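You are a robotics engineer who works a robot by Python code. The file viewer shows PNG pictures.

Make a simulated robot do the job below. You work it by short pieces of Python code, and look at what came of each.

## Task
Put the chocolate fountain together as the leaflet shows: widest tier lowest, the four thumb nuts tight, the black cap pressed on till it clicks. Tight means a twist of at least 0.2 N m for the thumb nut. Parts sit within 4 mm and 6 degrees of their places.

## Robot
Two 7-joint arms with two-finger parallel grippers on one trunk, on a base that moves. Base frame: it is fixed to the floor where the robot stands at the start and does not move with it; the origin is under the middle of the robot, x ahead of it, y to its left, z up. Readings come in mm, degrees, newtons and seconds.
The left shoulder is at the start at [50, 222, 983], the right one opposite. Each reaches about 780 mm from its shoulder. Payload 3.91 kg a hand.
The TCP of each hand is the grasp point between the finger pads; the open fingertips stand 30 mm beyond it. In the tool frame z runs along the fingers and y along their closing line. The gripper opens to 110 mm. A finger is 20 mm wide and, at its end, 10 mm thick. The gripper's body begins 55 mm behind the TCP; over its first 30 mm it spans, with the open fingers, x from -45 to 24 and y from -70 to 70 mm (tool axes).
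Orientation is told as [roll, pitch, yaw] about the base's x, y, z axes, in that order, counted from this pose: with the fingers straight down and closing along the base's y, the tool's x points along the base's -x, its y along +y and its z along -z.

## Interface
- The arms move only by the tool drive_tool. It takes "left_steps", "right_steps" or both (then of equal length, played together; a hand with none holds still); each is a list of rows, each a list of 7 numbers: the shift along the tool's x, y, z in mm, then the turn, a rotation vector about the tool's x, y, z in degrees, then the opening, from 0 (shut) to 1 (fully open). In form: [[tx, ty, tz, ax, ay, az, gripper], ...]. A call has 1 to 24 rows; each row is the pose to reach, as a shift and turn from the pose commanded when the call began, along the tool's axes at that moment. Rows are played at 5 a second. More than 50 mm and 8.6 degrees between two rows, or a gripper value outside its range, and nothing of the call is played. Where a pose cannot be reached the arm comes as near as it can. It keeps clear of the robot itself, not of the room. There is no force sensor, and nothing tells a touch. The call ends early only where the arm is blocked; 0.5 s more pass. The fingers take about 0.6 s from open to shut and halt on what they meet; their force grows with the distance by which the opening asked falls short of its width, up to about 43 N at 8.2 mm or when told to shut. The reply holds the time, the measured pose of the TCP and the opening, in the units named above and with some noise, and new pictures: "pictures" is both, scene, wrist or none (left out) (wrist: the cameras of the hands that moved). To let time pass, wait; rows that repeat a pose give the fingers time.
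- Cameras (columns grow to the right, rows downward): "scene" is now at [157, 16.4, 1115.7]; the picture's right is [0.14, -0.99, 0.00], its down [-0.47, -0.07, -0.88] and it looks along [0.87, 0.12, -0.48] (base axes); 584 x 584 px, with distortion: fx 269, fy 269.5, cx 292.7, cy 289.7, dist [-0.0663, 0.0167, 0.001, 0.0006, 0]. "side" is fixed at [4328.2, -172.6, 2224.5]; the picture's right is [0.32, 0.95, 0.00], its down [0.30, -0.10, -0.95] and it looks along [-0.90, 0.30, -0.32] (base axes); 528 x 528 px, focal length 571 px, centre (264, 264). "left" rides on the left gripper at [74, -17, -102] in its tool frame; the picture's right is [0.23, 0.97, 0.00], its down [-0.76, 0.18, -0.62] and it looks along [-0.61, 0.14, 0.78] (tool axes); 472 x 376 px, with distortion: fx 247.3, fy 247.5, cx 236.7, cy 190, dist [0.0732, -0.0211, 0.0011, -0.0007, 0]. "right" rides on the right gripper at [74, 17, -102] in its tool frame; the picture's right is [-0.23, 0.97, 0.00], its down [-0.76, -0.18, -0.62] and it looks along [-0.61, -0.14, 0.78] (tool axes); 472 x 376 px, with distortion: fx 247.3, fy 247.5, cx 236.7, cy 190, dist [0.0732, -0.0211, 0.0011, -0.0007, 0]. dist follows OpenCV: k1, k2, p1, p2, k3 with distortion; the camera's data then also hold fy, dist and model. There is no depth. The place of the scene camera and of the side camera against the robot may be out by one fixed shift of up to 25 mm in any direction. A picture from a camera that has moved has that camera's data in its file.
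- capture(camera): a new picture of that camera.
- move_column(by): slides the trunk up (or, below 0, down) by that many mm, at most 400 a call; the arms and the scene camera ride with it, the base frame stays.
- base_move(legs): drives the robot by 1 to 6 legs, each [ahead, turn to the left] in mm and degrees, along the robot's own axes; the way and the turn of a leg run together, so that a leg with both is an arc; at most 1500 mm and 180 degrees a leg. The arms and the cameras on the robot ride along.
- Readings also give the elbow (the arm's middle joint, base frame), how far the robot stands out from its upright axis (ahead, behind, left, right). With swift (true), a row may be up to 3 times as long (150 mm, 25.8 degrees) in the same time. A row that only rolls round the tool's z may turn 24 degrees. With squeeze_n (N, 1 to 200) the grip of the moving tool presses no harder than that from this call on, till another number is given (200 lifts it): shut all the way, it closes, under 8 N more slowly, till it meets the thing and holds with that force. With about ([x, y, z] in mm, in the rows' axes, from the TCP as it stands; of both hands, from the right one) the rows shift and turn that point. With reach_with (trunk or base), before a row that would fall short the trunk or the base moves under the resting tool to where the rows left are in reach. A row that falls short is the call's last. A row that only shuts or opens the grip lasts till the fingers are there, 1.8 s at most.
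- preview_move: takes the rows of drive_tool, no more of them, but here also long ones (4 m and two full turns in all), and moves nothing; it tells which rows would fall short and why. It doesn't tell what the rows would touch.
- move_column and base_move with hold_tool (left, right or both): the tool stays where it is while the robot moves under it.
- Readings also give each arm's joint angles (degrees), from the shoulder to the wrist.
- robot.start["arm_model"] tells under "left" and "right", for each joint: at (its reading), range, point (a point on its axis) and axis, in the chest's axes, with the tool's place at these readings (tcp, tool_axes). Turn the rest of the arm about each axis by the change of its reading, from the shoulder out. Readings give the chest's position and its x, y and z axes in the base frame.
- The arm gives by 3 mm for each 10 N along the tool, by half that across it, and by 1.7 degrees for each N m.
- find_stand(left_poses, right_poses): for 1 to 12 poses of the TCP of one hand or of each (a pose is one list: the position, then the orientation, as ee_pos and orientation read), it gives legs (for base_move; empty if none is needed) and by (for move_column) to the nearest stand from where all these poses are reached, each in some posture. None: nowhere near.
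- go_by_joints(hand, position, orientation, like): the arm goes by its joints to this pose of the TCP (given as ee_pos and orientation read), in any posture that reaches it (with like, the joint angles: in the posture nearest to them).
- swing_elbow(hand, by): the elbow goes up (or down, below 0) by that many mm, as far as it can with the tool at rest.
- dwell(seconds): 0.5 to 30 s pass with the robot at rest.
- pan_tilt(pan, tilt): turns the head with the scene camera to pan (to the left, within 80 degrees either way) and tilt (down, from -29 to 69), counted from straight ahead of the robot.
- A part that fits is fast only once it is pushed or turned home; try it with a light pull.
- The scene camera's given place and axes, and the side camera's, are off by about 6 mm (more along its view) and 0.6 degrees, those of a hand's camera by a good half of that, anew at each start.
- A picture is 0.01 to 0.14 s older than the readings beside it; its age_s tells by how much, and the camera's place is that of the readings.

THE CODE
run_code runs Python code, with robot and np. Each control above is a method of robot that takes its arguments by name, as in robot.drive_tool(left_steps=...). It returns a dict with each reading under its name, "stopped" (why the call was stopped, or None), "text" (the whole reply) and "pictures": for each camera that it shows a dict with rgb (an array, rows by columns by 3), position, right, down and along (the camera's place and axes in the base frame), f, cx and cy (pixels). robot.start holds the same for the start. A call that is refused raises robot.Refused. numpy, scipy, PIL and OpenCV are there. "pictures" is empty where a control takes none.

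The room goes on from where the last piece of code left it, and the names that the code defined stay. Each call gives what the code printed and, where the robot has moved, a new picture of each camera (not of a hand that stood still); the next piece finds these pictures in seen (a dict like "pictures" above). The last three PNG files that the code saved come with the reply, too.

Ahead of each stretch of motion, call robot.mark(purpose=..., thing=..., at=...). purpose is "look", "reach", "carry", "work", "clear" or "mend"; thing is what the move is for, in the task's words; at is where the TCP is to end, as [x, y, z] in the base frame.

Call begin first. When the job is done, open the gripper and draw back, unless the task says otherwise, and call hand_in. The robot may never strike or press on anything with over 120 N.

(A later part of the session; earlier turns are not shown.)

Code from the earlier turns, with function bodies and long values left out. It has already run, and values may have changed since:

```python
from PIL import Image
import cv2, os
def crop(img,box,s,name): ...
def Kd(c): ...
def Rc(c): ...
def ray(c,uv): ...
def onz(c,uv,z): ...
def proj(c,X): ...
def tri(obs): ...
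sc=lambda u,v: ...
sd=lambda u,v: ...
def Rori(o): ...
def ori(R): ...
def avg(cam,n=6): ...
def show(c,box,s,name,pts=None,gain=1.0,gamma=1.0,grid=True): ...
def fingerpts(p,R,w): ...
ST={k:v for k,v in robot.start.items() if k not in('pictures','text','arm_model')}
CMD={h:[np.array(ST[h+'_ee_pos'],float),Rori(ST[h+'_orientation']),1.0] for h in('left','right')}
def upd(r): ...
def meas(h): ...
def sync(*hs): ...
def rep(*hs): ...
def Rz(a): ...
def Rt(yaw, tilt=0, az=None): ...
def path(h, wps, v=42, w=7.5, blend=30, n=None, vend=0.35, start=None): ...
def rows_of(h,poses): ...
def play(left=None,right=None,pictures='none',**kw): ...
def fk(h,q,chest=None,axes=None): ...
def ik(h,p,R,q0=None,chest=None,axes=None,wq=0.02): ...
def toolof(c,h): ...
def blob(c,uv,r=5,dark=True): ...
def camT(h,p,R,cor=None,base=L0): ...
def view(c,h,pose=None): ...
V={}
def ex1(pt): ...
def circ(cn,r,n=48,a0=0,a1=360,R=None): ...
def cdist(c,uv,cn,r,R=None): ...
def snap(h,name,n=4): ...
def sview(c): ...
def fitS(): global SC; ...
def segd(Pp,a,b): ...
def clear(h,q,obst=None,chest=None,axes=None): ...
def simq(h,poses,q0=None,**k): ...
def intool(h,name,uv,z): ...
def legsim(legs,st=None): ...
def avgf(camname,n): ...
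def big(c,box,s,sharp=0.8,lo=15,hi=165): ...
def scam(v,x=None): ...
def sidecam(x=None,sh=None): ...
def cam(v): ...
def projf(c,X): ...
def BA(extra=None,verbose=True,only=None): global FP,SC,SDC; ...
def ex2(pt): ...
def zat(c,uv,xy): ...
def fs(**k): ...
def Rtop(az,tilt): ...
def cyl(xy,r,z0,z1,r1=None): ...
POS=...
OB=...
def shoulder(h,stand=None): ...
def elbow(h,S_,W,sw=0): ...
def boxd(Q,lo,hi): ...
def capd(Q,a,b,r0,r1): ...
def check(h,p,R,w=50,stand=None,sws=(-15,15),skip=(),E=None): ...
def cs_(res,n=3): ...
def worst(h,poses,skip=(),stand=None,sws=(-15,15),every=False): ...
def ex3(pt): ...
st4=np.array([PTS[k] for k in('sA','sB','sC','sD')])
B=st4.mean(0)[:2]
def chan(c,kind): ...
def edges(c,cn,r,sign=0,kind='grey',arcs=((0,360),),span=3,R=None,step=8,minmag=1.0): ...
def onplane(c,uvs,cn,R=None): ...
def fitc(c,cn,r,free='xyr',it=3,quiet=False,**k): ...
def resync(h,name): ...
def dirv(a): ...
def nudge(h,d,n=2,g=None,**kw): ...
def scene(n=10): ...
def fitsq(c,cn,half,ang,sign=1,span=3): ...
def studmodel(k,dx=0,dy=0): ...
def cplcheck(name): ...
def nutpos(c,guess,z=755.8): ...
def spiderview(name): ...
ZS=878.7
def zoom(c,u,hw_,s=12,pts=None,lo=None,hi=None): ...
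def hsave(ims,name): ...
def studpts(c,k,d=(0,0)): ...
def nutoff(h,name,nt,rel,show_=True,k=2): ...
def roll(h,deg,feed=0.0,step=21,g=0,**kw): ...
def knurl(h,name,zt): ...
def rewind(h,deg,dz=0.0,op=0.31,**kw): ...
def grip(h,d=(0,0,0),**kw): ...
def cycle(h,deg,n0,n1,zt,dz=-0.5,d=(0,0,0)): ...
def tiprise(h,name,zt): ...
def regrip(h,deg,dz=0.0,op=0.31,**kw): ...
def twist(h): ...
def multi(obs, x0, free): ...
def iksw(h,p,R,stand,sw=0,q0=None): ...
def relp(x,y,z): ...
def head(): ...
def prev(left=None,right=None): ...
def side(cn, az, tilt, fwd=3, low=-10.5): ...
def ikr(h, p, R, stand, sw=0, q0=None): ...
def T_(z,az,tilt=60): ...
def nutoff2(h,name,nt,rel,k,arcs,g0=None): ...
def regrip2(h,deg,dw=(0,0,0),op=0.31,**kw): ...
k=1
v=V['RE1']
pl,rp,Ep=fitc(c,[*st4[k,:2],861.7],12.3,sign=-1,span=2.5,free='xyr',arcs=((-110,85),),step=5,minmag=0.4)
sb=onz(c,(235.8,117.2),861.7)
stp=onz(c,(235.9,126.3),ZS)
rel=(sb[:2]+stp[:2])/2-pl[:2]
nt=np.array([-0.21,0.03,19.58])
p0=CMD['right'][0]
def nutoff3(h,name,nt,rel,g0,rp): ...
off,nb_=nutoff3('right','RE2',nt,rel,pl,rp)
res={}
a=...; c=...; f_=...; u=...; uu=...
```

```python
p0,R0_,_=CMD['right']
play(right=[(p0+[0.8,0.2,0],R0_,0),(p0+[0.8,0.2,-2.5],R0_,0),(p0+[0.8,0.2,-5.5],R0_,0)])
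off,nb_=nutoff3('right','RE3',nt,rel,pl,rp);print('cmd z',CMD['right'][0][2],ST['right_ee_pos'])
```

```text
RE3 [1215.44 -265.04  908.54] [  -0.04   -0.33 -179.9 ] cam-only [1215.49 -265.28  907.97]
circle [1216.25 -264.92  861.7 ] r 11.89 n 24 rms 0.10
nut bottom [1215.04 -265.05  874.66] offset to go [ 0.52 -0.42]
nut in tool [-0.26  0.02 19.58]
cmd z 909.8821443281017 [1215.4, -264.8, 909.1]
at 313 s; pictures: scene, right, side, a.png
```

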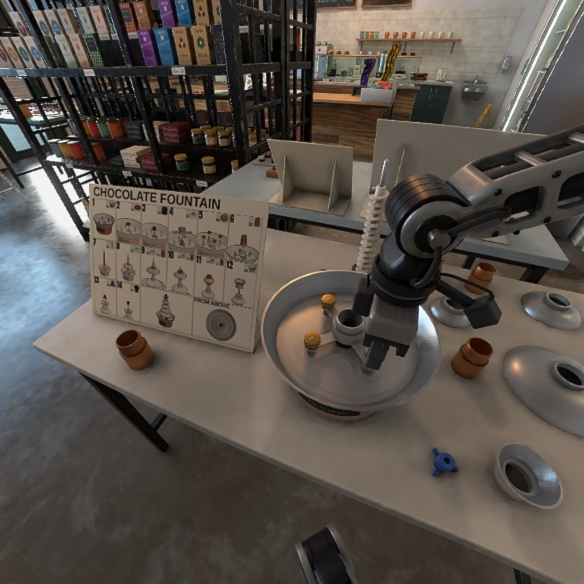

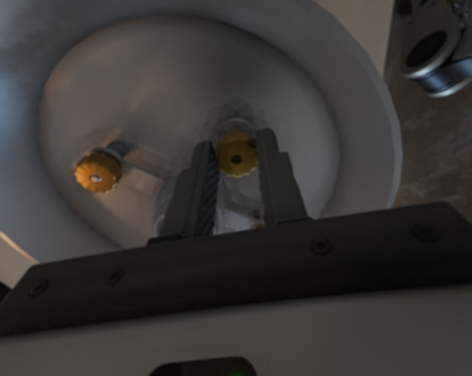

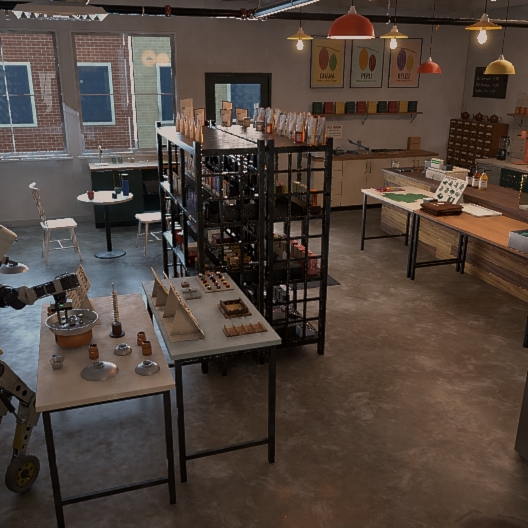

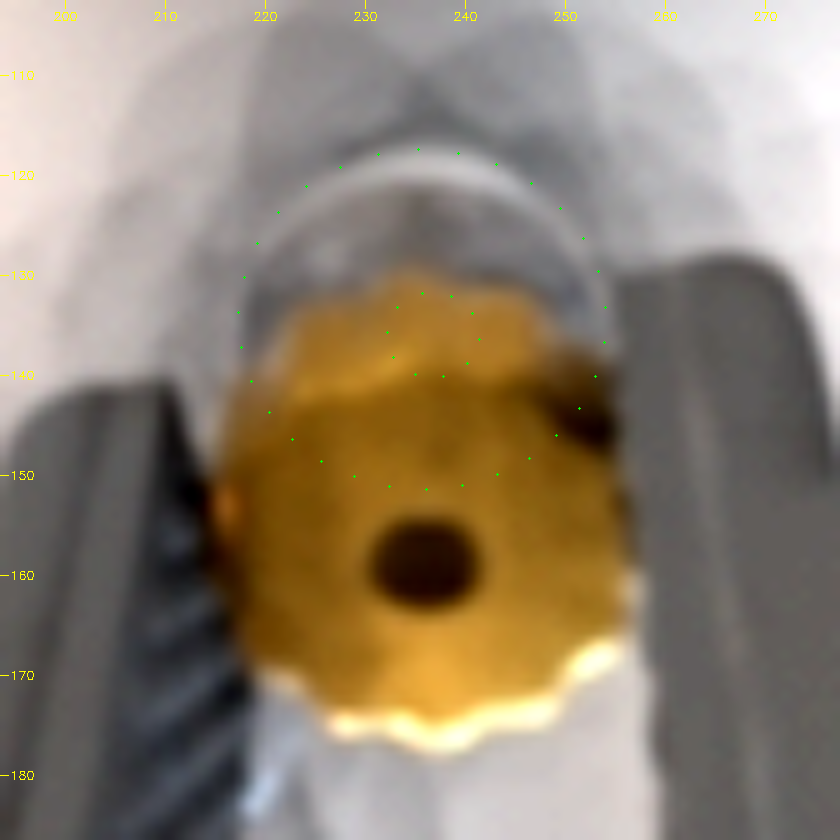

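```python
nudge('right',[0.1,-0.2,-9.8],n=3)
c=snap('right','RE4',6);print('cmd',CMD['right'][0],ST['right_ee_pos'],ST['right_joint angles'][6]);im0=zoom(c,(236,150),40,6)
assert ST['right_ee_pos'][2]<903.5
robot.mark(purpose='work',thing='thumb nut',at=[1216,-265,895])
roll('right',331,1.2,step=22.5);print(ST['right_ee_pos'],CMD['right'][0],ST['right_joint angles'][6],twist('right'),ST['right_width'])
c=snap('right','RE5',6);Image.fromarray(np.hstack([im0,zoom(c,(236,150),40,6)])).save('a.png')
```

```text
RE4 [1216.95 -265.03  901.72] [   0.01   -0.25 -179.86] cam-only [1216.1  -265.97  900.64]
cmd [1216.59 -265.45  900.08] [1217.8, -264.1, 902.8] -161.8
[1216.3, -264.6, 899.9] [1216.59 -265.45  898.88] 168.6 0.5 23.8
RE5 [1215.7  -264.66  900.  ] [  -0.21    0.02 -150.51] cam-only [1215.09 -264.72  900.1 ]
at 317 s; pictures: scene, right, side, a.png
```

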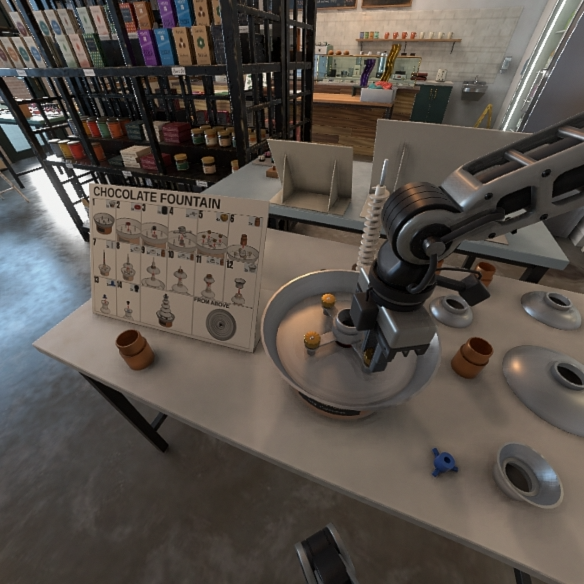

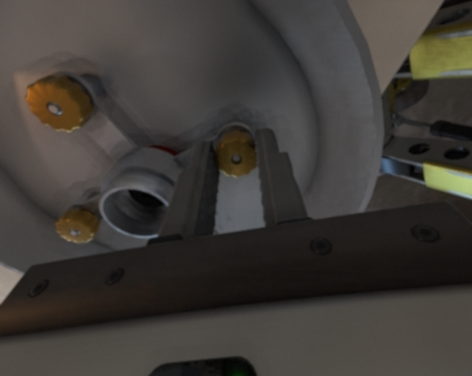

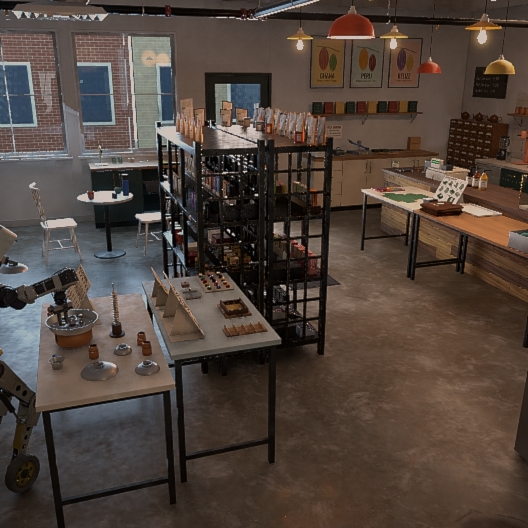

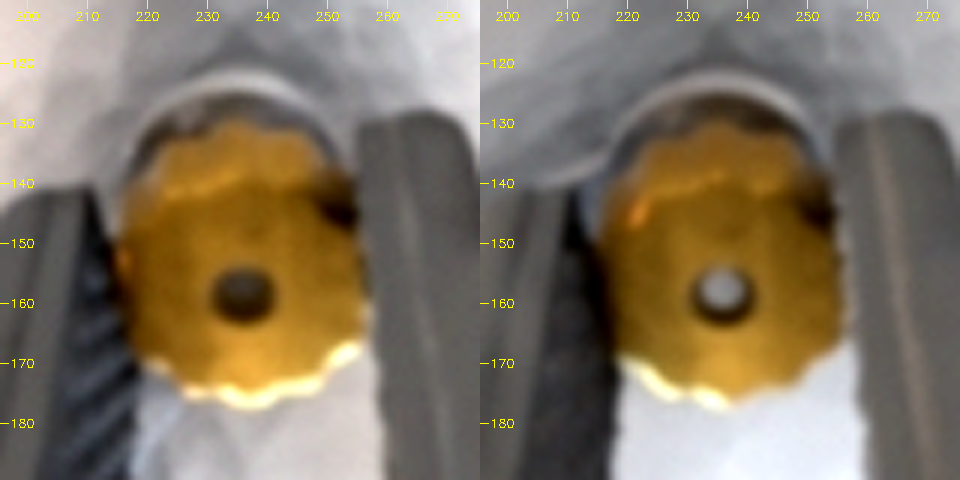

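```python
ims=[]
for i,dw in enumerate([(-0.3,0.3,1.0),(0,0,0.2),(0,0,0.2)]):
    regrip2('right',331,dw);a=(ST['right_ee_pos'],ST['right_joint angles'][6],ST['right_width'])
    roll('right',331,1.0,step=22.5);print(a,'->',ST['right_ee_pos'],CMD['right'][0],ST['right_joint angles'][6],'twist',twist('right'),ST['right_width'])
    c=snap('right','t',4);ims.append(zoom(c,(236,150),36,6))
    if twist('right')>0.8 or abs(ST['right_joint angles'][6])>171: break
Image.fromarray(np.hstack(ims)).save('a.png')
```

```text
([1216.5, -265.2, 896.5], -161.6, 23.9) -> [1216.4, -266.0, 896.5] [1216.29 -265.15  898.88] 169.9 twist -0.3 23.7
t [1216.06 -265.26  895.87] [  -0.06   -0.08 -151.23] cam-only [1215.73 -264.52  895.25]
([1216.3, -265.8, 896.3], -161.7, 24.4) -> [1216.7, -264.7, 895.5] [1216.29 -265.15  898.08] 169.5 twist 0.1 24.3
t [1215.85 -265.17  895.42] [  -0.11    0.07 -150.79] cam-only [1215.01 -265.65  895.35]
([1217.9, -265.6, 896.0], -161.5, 24.7) -> [1216.1, -264.8, 895.9] [1216.29 -265.15  897.28] 169.8 twist 0.0 23.7
t [1216.11 -265.42  894.78] [  -0.06    0.14 -150.99] cam-only [1216.11 -266.04  893.67]
at 341 s; pictures: scene, right, side, a.png
```

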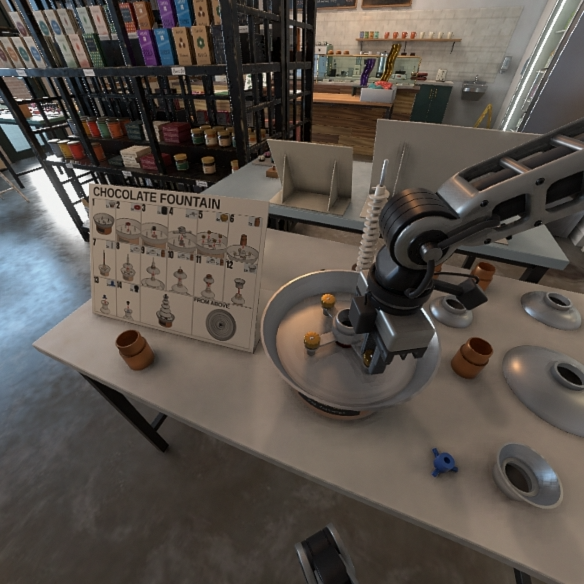

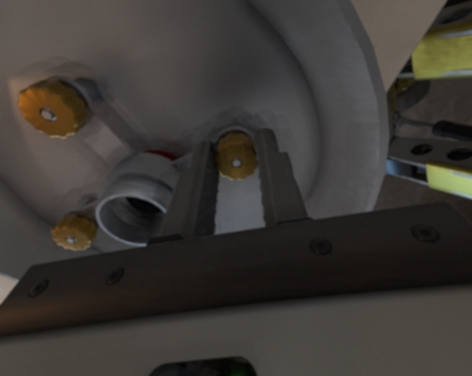

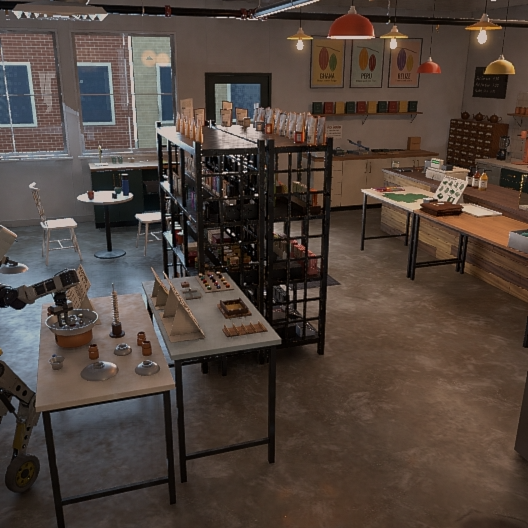

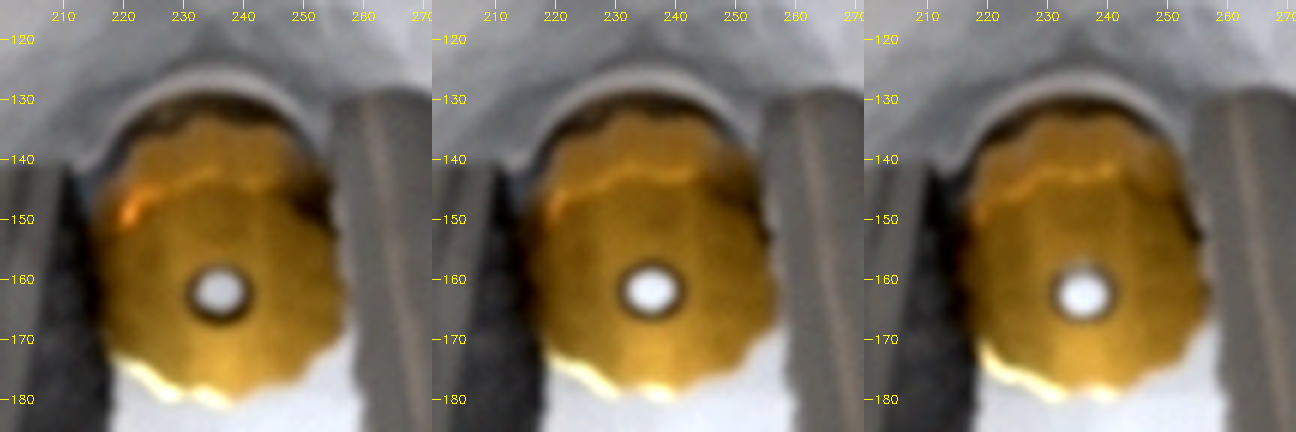

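```python
ims=[]
regrip2('right',200,(0,0,0.3));a=(ST['right_ee_pos'],ST['right_joint angles'][6],ST['right_width'],twist('right'));c=snap('right','t0',8);ims.append(zoom(c,(236,150),36,7))
roll('right',195,0.3,step=17);print(a,'->',ST['right_ee_pos'],CMD['right'][0],ST['right_joint angles'][6],'twist',twist('right'),ST['right_width'])
c=snap('right','t1',8);ims.append(zoom(c,(236,150),36,7))
print('cmd yaw',ori(CMD['right'][1]), knurl('right','t0',18),knurl('right','t1',18))
Image.fromarray(np.hstack(ims)).save('a.png')
```

```text
t0 [1215.95 -263.44  895.05] [ 0.19 -0.16 49.32] cam-only [1215.51 -262.57  893.9 ]
([1216.4, -264.3, 896.2], -30.4, 24.5, 0.3) -> [1216.6, -265.5, 894.1] [1216.29 -265.15  897.28] 163.4 twist 1.2 23.9
t1 [1217.01 -265.04  894.  ] [  -0.08    0.23 -144.81] cam-only [1217.42 -264.59  893.9 ]
cmd yaw [   0.    0. -146.] (15.6, 0.16) (17.2, 0.1)
at 347 s; pictures: scene, right, side, a.png
```

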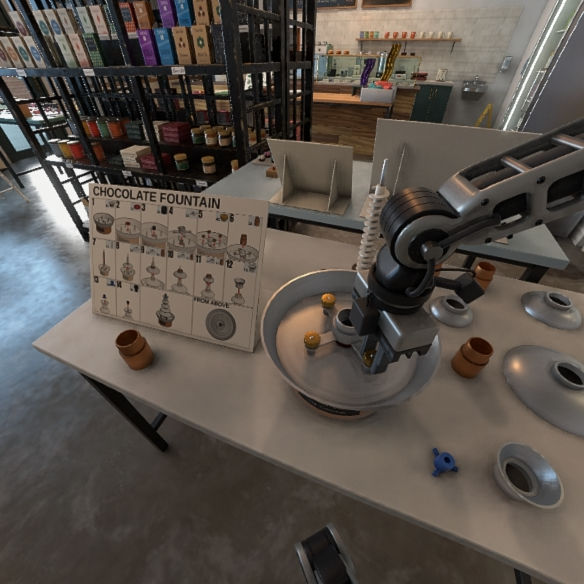

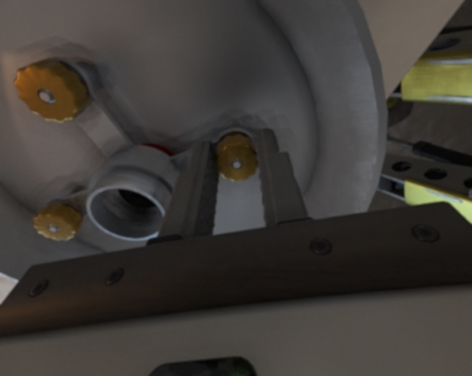

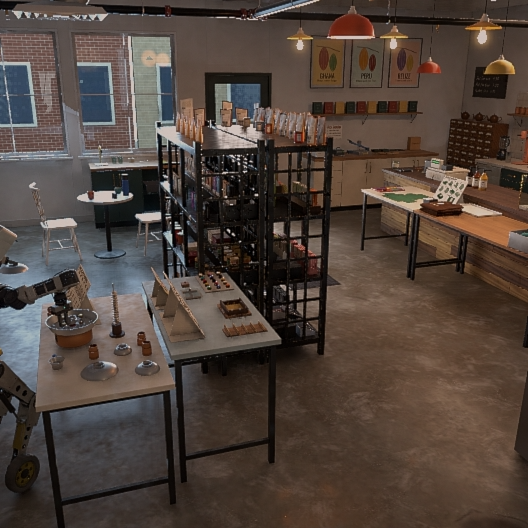

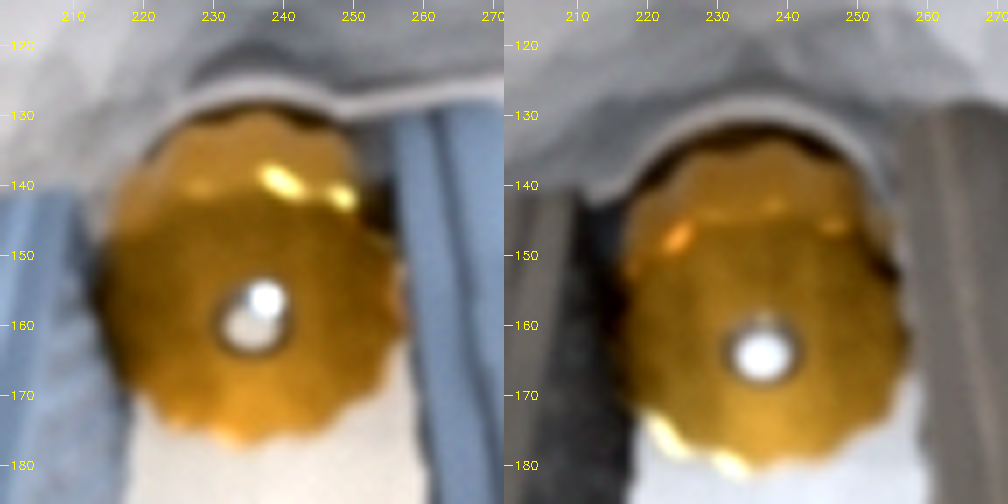

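```python
OB['nuts']=np.r_[OB['nuts'],cyl(st4[1,:2],12.5,862,877)]
c=V['S_2'];ims=[]
def tubepts(xy,zb=741.5):
    return np.r_[circ([*xy,zb],25.5,24),circ([*xy,zb+45],25.5,24),circ([*xy,zb+70.5],22,24)]
for nm in('tubeR','tubeC','tubeA','tubeB'):
    u=proj(c,[[*POS[nm],778]]);ims.append(show(c,(int(u[0])-28,int(u[1])-28,int(u[0])+28,int(u[1])+28),7,None,proj(c,tubepts(POS[nm]))))
Image.fromarray(np.hstack(ims)).save('a.png')
cl=avgf('left',8) if False else None
c=scene(12);show(c,(85,175,275,360),6,'b.png')
```

```text
at 347 s; pictures: a.png, b.png
```

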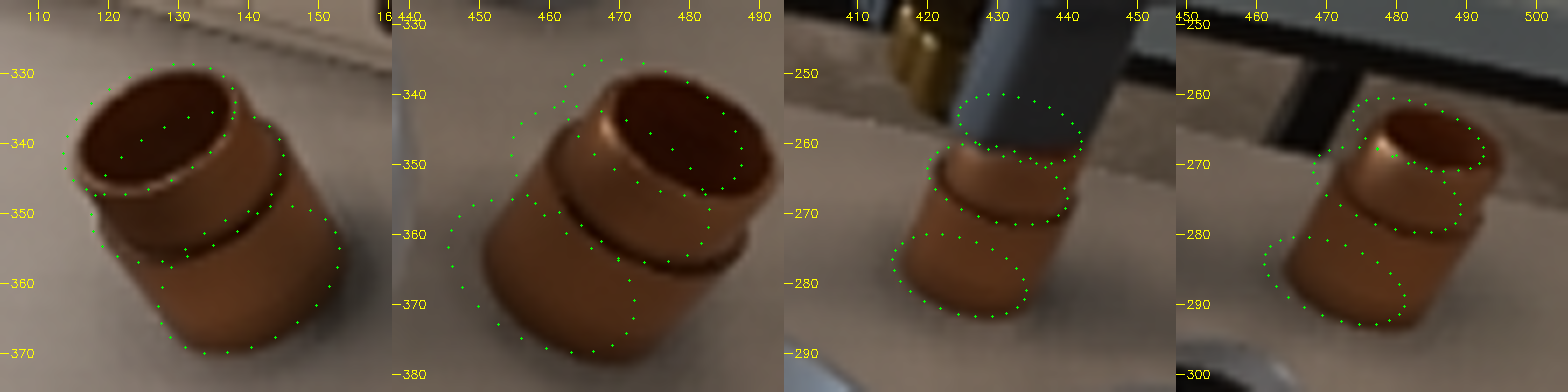

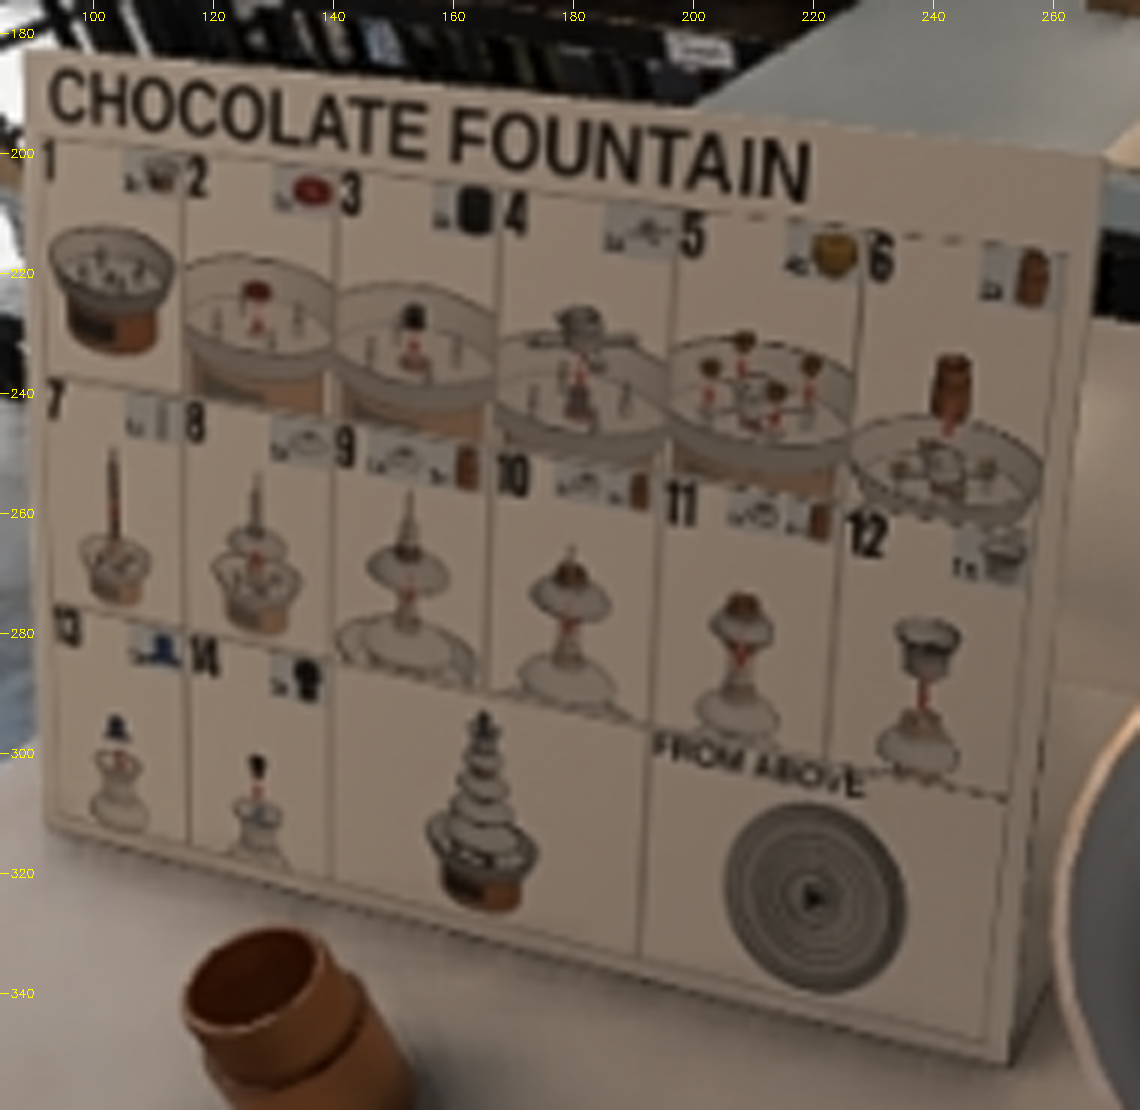

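```python
c=scene(12);TB={}
for nm,px in(('tubeC',(480.5,345.5)),('tubeB',(485.5,265.5)),('tubeA',(433,258)),('tubeR',(126,337))):
    X=onz(c,px,812);print(nm,X);TB[nm]=X
u=proj(c,[TB['tubeC']]);ims=[]
for nm in TB:
    u=proj(c,[[*TB[nm][:2],778]]);ims.append(show(c,(int(u[0])-28,int(u[1])-28,int(u[0])+28,int(u[1])+28),7,None,proj(c,tubepts(TB[nm][:2]))))
Image.fromarray(np.hstack(ims)).save('a.png')
OB['tubeC']=cyl(TB['tubeC'][:2],25.5,742,812)
p0,R0_,_=CMD['right'];tc=TB['tubeC']
Rp=[(p0,R0_,0.31)]+path('right',[(p0+[0,0,50],Rt(-145),0.35),([1330,-175,955],Rt(-140),0.6),([tc[0],tc[1],915],Rt(-135),0.65),([tc[0],tc[1],875],Rt(-135),0.65)],v=38,blend=25)
worst('right',Rp,skip=('nuts','studs','spider'),sws=(0,45));r=prev(right=Rp+[(np.array([tc[0],tc[1],822]),Rt(-135),0.65)]);print(cs_(check('right',[tc[0],tc[1],822],Rt(-135),70,skip=('tubeC',))))
```

```text
tubeC [1405.91 -123.25  812.  ]
tubeB [1451.82  156.72  812.  ]
tubeA [1323.55  139.85  812.  ]
tubeR [ 784.29 -342.32  812.  ]
d 264..351 pitch 93 | bowl:fing 29@0 tubeC:fing 35@10 bowl:body 67@10 small:fing 108@10 big:fing 109@10
PREVIEW every row is in reach
d362 pitch92 bowl:body 44 big:fing 65 small:fing 82
at 347 s; pictures: scene, side, a.png
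```

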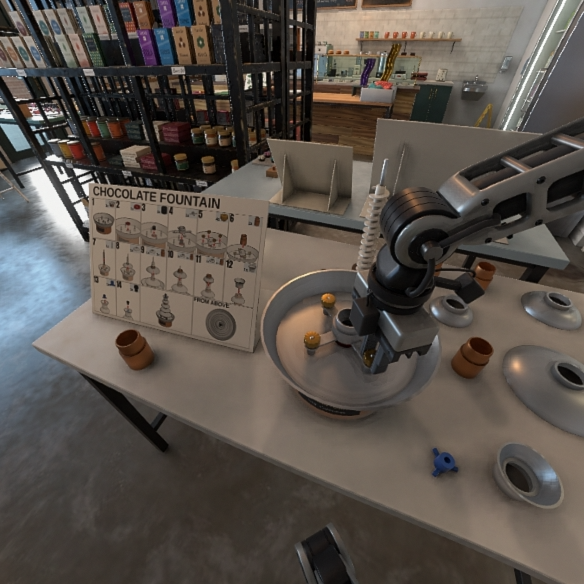

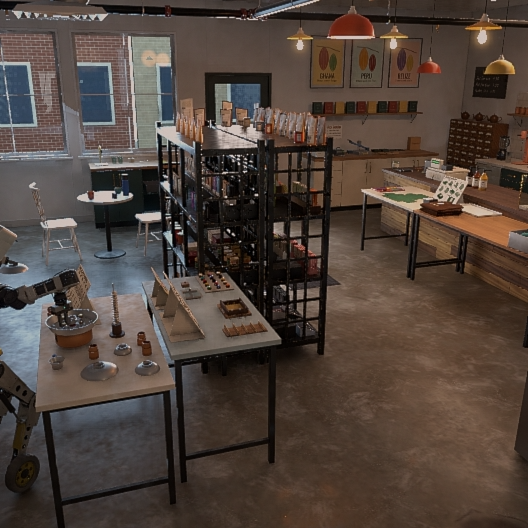

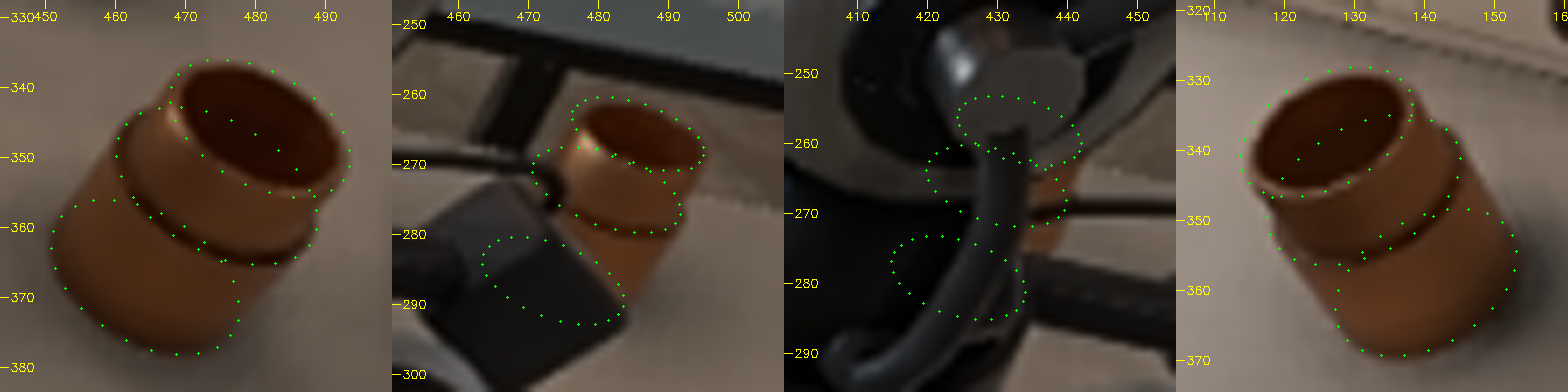

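```python
Rp=[(p0,R0_,0.31)]+path('right',[(p0+[0,0,50],Rt(-143),0.35),([1330,-175,955],Rt(-120),0.6),([tc[0],tc[1],915],Rt(-105),0.65),([tc[0],tc[1],872],Rt(-105),0.65)],v=38,blend=25)
worst('right',Rp,skip=('nuts','studs','spider'),sws=(0,45));print(cs_(check('right',[tc[0],tc[1],822],Rt(-105),70,skip=('tubeC',))))
robot.mark(purpose='clear',thing='thumb nut',at=[1216,-265,945])
play(right=Rp[:1])
robot.mark(purpose='reach',thing='tube',at=[1406,-123,822])
play(right=Rp[1:]);rep('right')
c=snap('right','RT1',8)
cn,r_,E=fitc(c,tc,19.5,sign=1,span=4,free='xy',kind='warm');cn,r_,E=fitc(c,cn,19.5,sign=1,span=3,free='xyz')
show(c,(156,50,316,210),6,'a.png',proj(c,np.r_[circ(cn,19.5,30),tubepts(cn[:2],cn[2]-70.5)]),gamma=0.7)
```

```text
d 264..352 pitch 93 | bowl:fing 29@0 tubeC:fing 32@10 bowl:body 53@10 big:fing 101@10 small:fing 121@10
d362 pitch92 bowl:body 25 big:fing 57 small:fing 100
right pos [1406.0, -121.9, 870.8] ori [-0.1, 0.1, -104.9] w 71.2 | cmd [1405.91 -123.25  872.  ] [   0.    0. -105.] 
    q [-43.6, 66.5, 47.3, 114.2, -105.0, 97.8, 67.2] elb [1621.5, -316.4, 1025.6]
t 349.8 base [1266.6, -662.1, 136.0] chest [1262.9, -664.6, 1113.1] out [486.0, 293.0, 573.0, 586.0]
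RT1 [1406.39 -122.31  870.74] [  -0.05    0.1  -104.95] cam-only [1406.78 -122.72  870.68]
circle [1406.68 -124.8   812.  ] r 19.50 n 22 rms 1.05
circle [1407.72 -122.8   814.33] r 19.50 n 45 rms 0.49
at 350 s; pictures: scene, right, side, a.png
```

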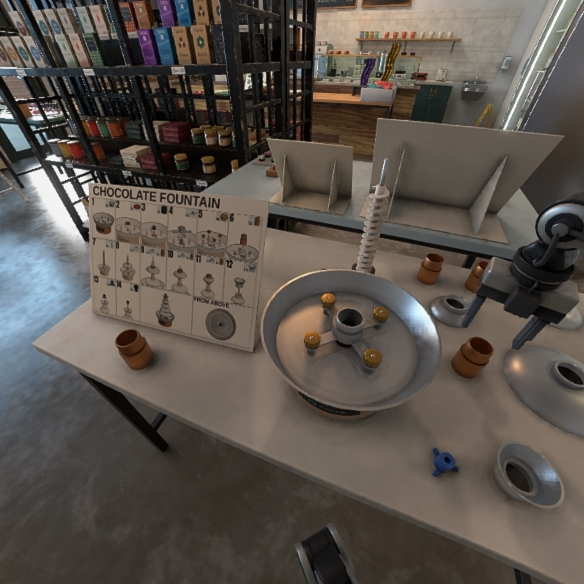

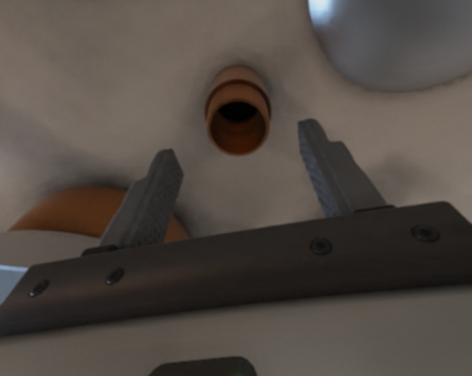

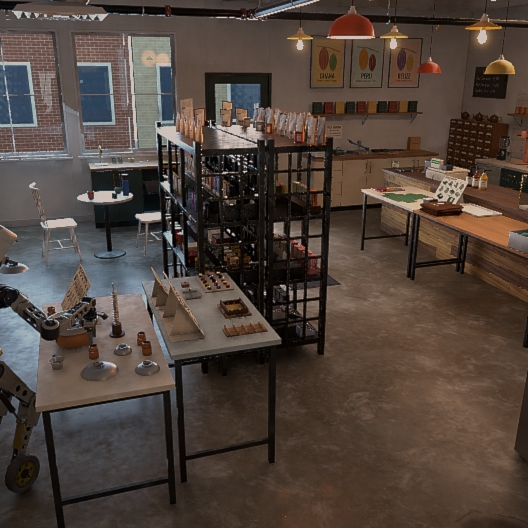

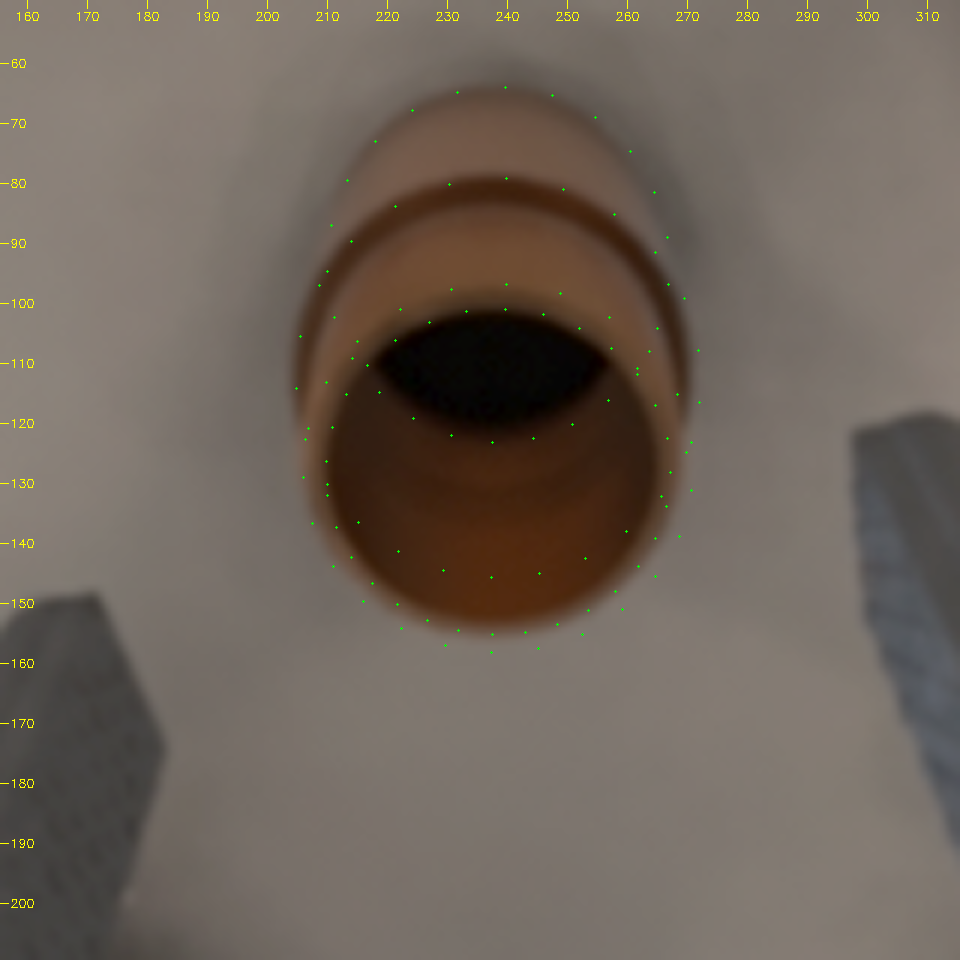

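```python
sh,rs,E=fitc(c,[1406.8,-123.5,786.5],25.5,sign=1,span=2.5,free='xyr',arcs=((-15,165),),step=5)
tp,rt,E=fitc(c,[1406.8,-123.5,812],19.5,sign=1,span=2,free='xyr',arcs=((15,135),(165,345)),step=5)
X=(sh+tp)/2
resync('right','RT1')
play(right=path('right',[([X[0],X[1],822.5],Rt(-105),0.56)],v=25));rep('right')
c=snap('right','RT2',8);v=V['RT2']
sh,rs,E=fitc(c,[*X[:2],786.5],rs,sign=1,span=3,free='xy',arcs=((5,145),),step=5)
tp,rt,E=fitc(c,[*X[:2],812],rt,sign=1,span=3,free='xy',arcs=((15,135),(165,345)),step=5)
print(v['R'].T@(sh-v['p']),v['R'].T@(tp-v['p']))
show(c,(146,70,326,240),5,'a.png',proj(c,np.r_[circ(tp,rt,30),circ(sh,rs,30),circ([*sh[:2],741.5],rs,30)]),gamma=0.7)
```

```text
circle [1406.93 -122.64  786.5 ] r 25.38 n 36 rms 0.31
circle [1407.41 -123.79  812.  ] r 19.83 n 60 rms 0.43
right pos [1408.7, -122.9, 822.4] ori [0.2, -0.2, -105.0] w 62.1 | cmd [1407.17 -123.21  822.5 ] [   0.    0. -105.] 
    q [-44.1, 65.7, 38.8, 111.7, -108.9, 89.4, 66.4] elb [1621.3, -315.8, 1024.8]
t 351.1 base [1266.6, -662.1, 136.0] chest [1262.9, -664.5, 1113.1] out [487.0, 293.0, 573.0, 587.0]
RT2 [1408.48 -123.02  821.46] [   0.23   -0.1  -104.96] cam-only [1408.27 -123.15  820.52]
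circle [1407.45 -122.37  786.5 ] r 25.38 n 28 rms 0.03
circle [1407.88 -123.6   812.  ] r 19.83 n 57 rms 0.53
[ 0.42 -1.31 34.96] [-0.69 -0.47  9.46]
at 351 s; pictures: scene, right, side, a.png
```

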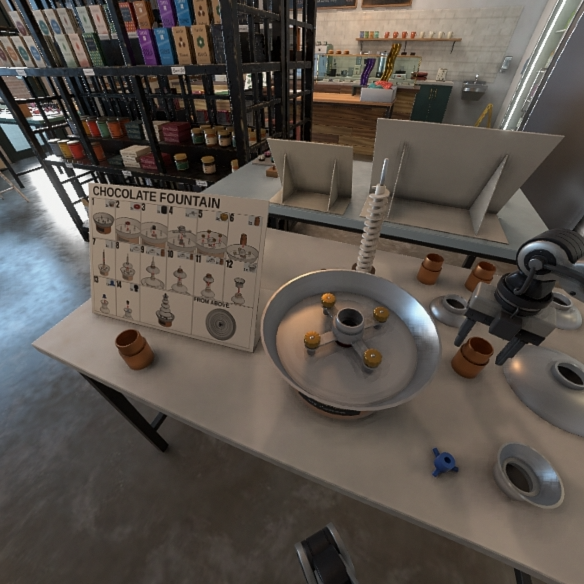

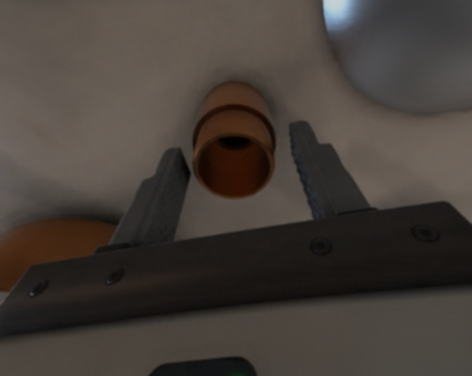

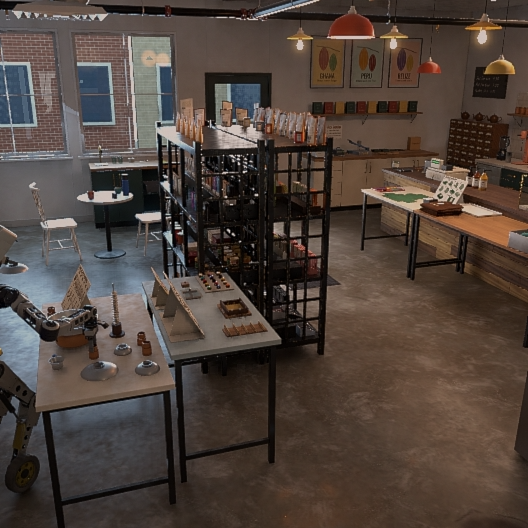

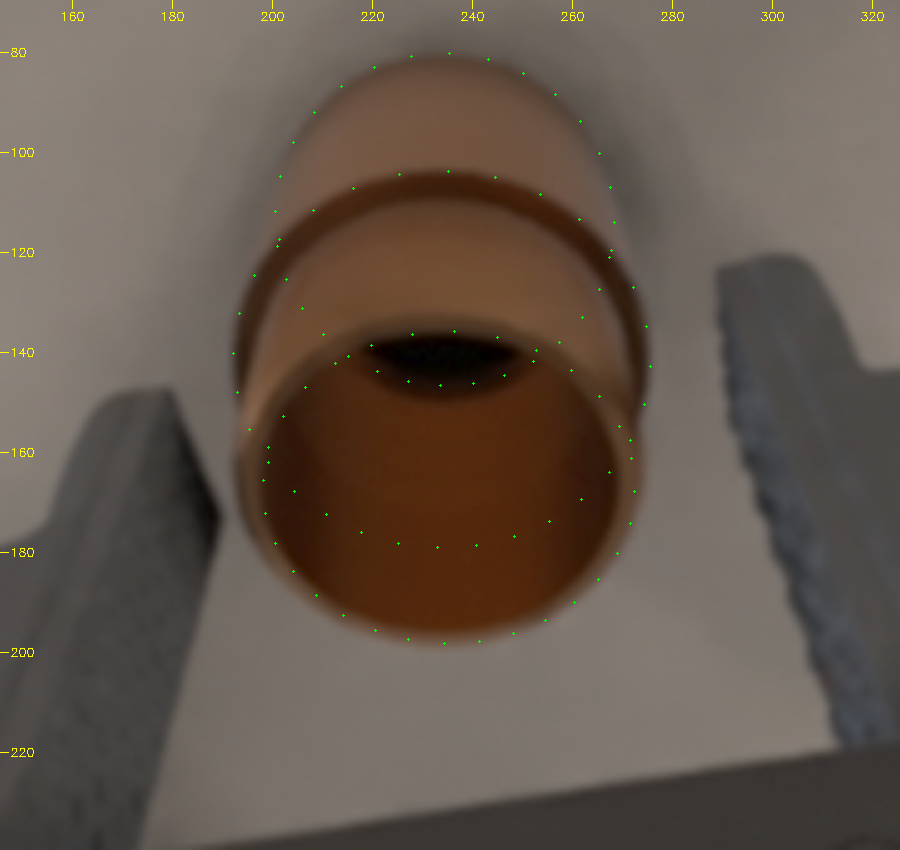

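```python
grip('right',(0.1,-1.0,0));print(ST['right_width'])
c=snap('right','RT3',8);v=V['RT3']
sh,rs,E=fitc(c,sh,rs,sign=1,span=3,free='xy',arcs=((25,125),),step=5);tsh=v['R'].T@(sh-v['p']);tbt=v['R'].T@(sh-[0,0,45]-v['p']);print('shoulder, bottom in tool',tsh,tbt)
im1=show(c,(146,70,326,240),4,None,gamma=0.7)
assert 40<ST['right_width']<46
del OB['tubeC'];p0,R0_,_=CMD['right']
Rp=path('right',[(p0+[0,0,85],Rt(-100),0),([1370,-135,1000],Rt(-85),0),([1220,-198,1020],Rt(-45),0),([*B,1008],Rt(-30),0)],v=38,blend=35)
for p,R,g_ in Rp: print((p+R@tbt).round(0),round(np.linalg.norm(p[:2]-B)),end=' | ')
worst('right',Rp,sws=(-25,30));r=prev(right=Rp);assert 'every row' in r['text']
robot.mark(purpose='carry',thing='tube',at=[1169,-218,960])
play(right=Rp);rep('right')
c=snap('right','RT4',12);v=V['RT4']
Image.fromarray(np.hstack([im1,show(c,(146,70,326,240),4,None,gamma=0.7)])).save('a.png')
show(c,(110,0,370,150),5,'b.png',proj(c,np.r_[circ([*B,891.7],22,40),circ([*B,880],25,40),np.c_[st4[:,:2],[ZS]*4],circ(v['p']+v['R']@tbt,25.4,40)]),gamma=0.7)
```

```text
42.9
RT3 [1405.91 -122.28  821.93] [   0.41    0.01 -104.92] cam-only [1405.21 -122.46  821.25]
circle [1406.34 -122.04  786.5 ] r 25.38 n 20 rms 0.03
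shoulder, bottom in tool [ 0.34  0.1  35.43] [ 0.33 -0.21 80.43]
[1406. -122.  763.] 255 | [1406. -122.  799.] 255 | [1402. -124.  834.] 251 | [1390. -128.  867.] 239 | [1377. -132.  900.] 225 | [1358. -139.  920.] 205 | [1332. -150.  925.] 177 | [1306. -162.  928.] 148 | [1280. -173.  932.] 120 | [1253. -184.  935.] 91 | [1227. -195.  938.] 63 | [1202. -205.  935.] 36 | [1178. -214.  930.] 10 | [1169. -218.  928.] 0 | d 327..357 pitch 120 | bowl:body 31@0 bowl:fing 78@3 spider:fing 86@13 big:fing 88@0 nuts:body 103@0
PREVIEW every row is in reach
right pos [1168.9, -219.8, 1008.6] ori [-0.1, -0.2, -30.1] w 42.9 | cmd [1169.22 -218.15 1008.  ] [  0.   0. -30.] 
    q [-47.6, 121.6, 56.1, 117.3, -69.5, 84.0, 37.3] elb [1454.7, -198.4, 1221.1]
t 355.2 base [1266.6, -662.1, 136.0] chest [1261.3, -663.5, 1114.3] out [487.0, 293.0, 573.0, 538.0]
RT4 [1167.98 -219.11 1008.41] [ -0.19  -0.12 -30.06] cam-only [1167.06 -218.41 1008.23]
at 355 s; pictures: scene, right, side, a.png, b.png
```

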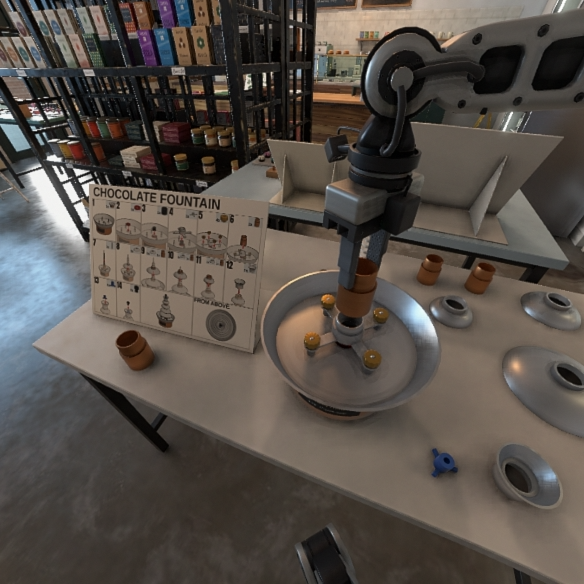

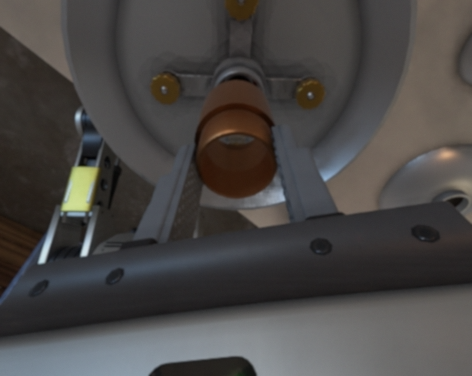

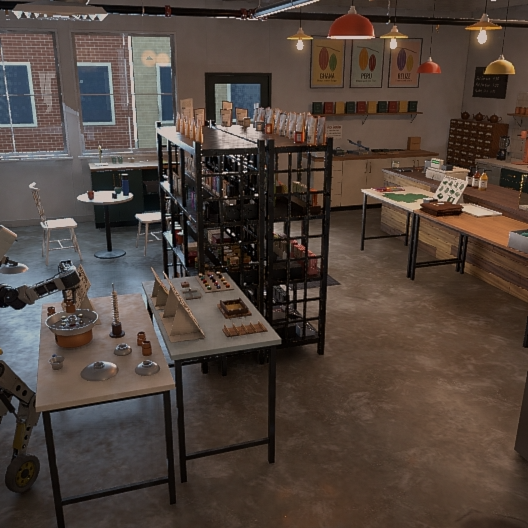

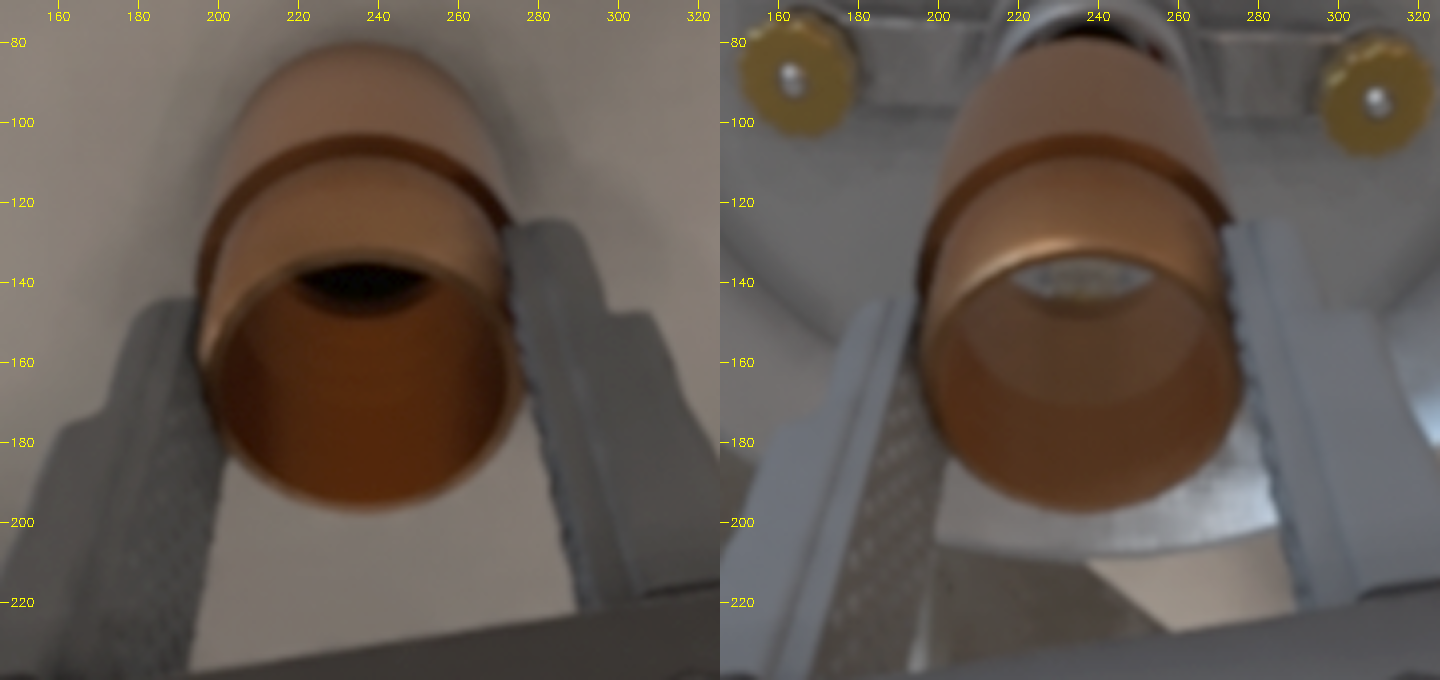

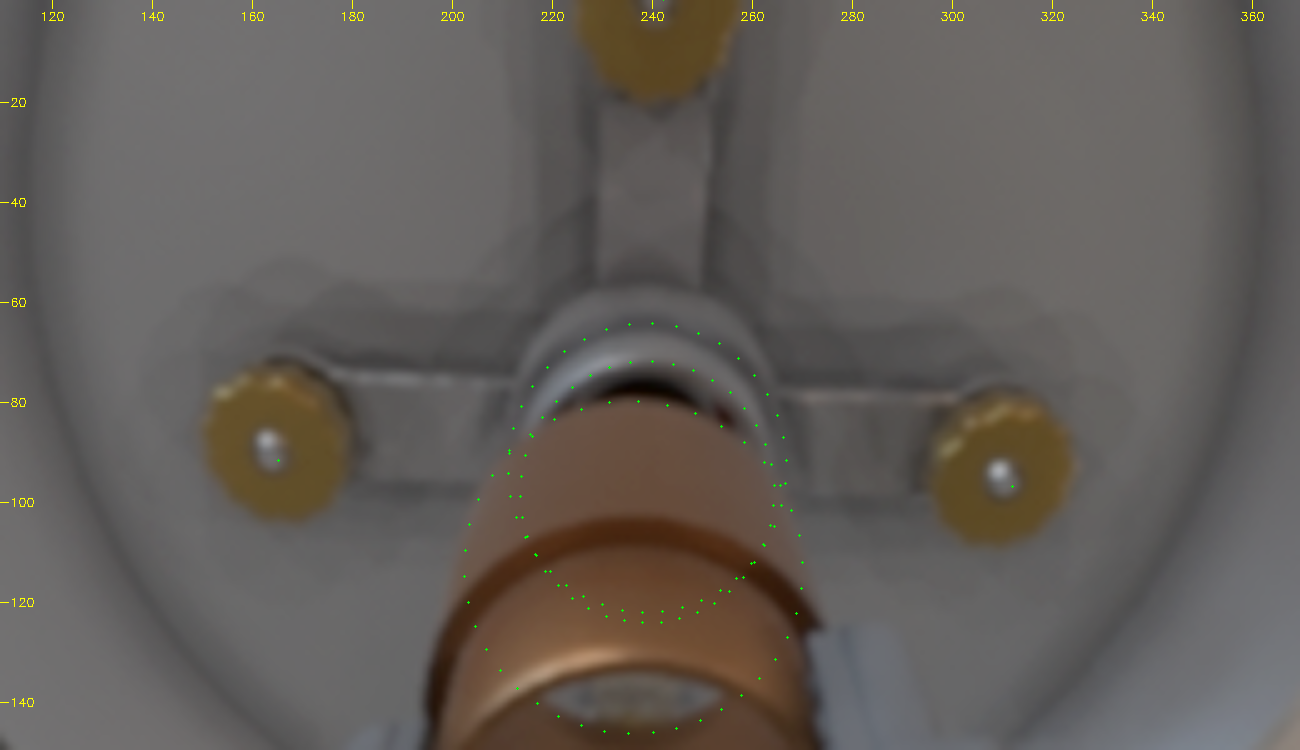

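```python
def tips(c,ks,z=877.3,hw_=8):
    out=[]
    for k in ks:
        u=proj(c,[[*st4[k,:2],z]]);rgb=c['rgb'].astype(float);sat=rgb[...,2]/(rgb[...,0]+1e-3)
        for _ in range(3):
            yy,xx=np.mgrid[0:sat.shape[0],0:sat.shape[1]];m=(xx-u[0])**2+(yy-u[1])**2<hw_**2
            lo=np.percentile(sat[m],20);w_=np.clip((sat-lo)/(0.8-lo),0,1)*m;w_[w_<0.25]=0
            u=np.array([(w_*xx).sum(),(w_*yy).sum()])/w_.sum()
        X=onz(c,u,z);out.append(X[:2]-(st4[k,:2]-B))
    return np.array(out)
t_=tips(c,(0,2));print(t_,t_.mean(0))
hb=fitc(c,[*B,891.7],19.5,sign=1,span=2.5,free='xy',arcs=((95,190),),step=4)[0]
bt=v['p']+v['R']@tbt;off=t_.mean(0)-bt[:2];print('bottom',bt,'off',off)
resync('right','RT4');p0=CMD['right'][0]
play(right=path('right',[(p0+[off[0]*.8,off[1]*.8,895.5-bt[2]],Rt(-30),0)],v=16))
c=snap('right','RT5',12);v=V['RT5'];t_=tips(c,(0,2));bt=v['p']+v['R']@tbt;off=t_.mean(0)-bt[:2];print(t_,'bottom',bt,'off',off)
show(c,(110,0,370,150),5,'b.png',proj(c,np.r_[circ([*t_.mean(0),880],25,40),np.c_[st4[:,:2]+t_.mean(0)-B,[877.3]*4],circ(bt,25.4,40)]),gamma=0.7)
```

```text
[[1167.36 -218.35]
 [1167.31 -218.69]] [1167.34 -218.52]
circle [1170.46 -216.5   891.7 ] r 19.50 n 7 rms 0.37
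bottom [1167.59 -219.44  927.99] off [-0.26  0.92]
RT5 [1167.11 -218.09  973.37] [  0.23  -0.02 -30.16] cam-only [1167.32 -218.77  973.24]
[[1168.   -218.77]
 [1167.96 -219.09]] bottom [1166.9  -217.83  892.94] off [ 1.07 -1.09]
at 356 s; pictures: scene, right, side, b.png
```

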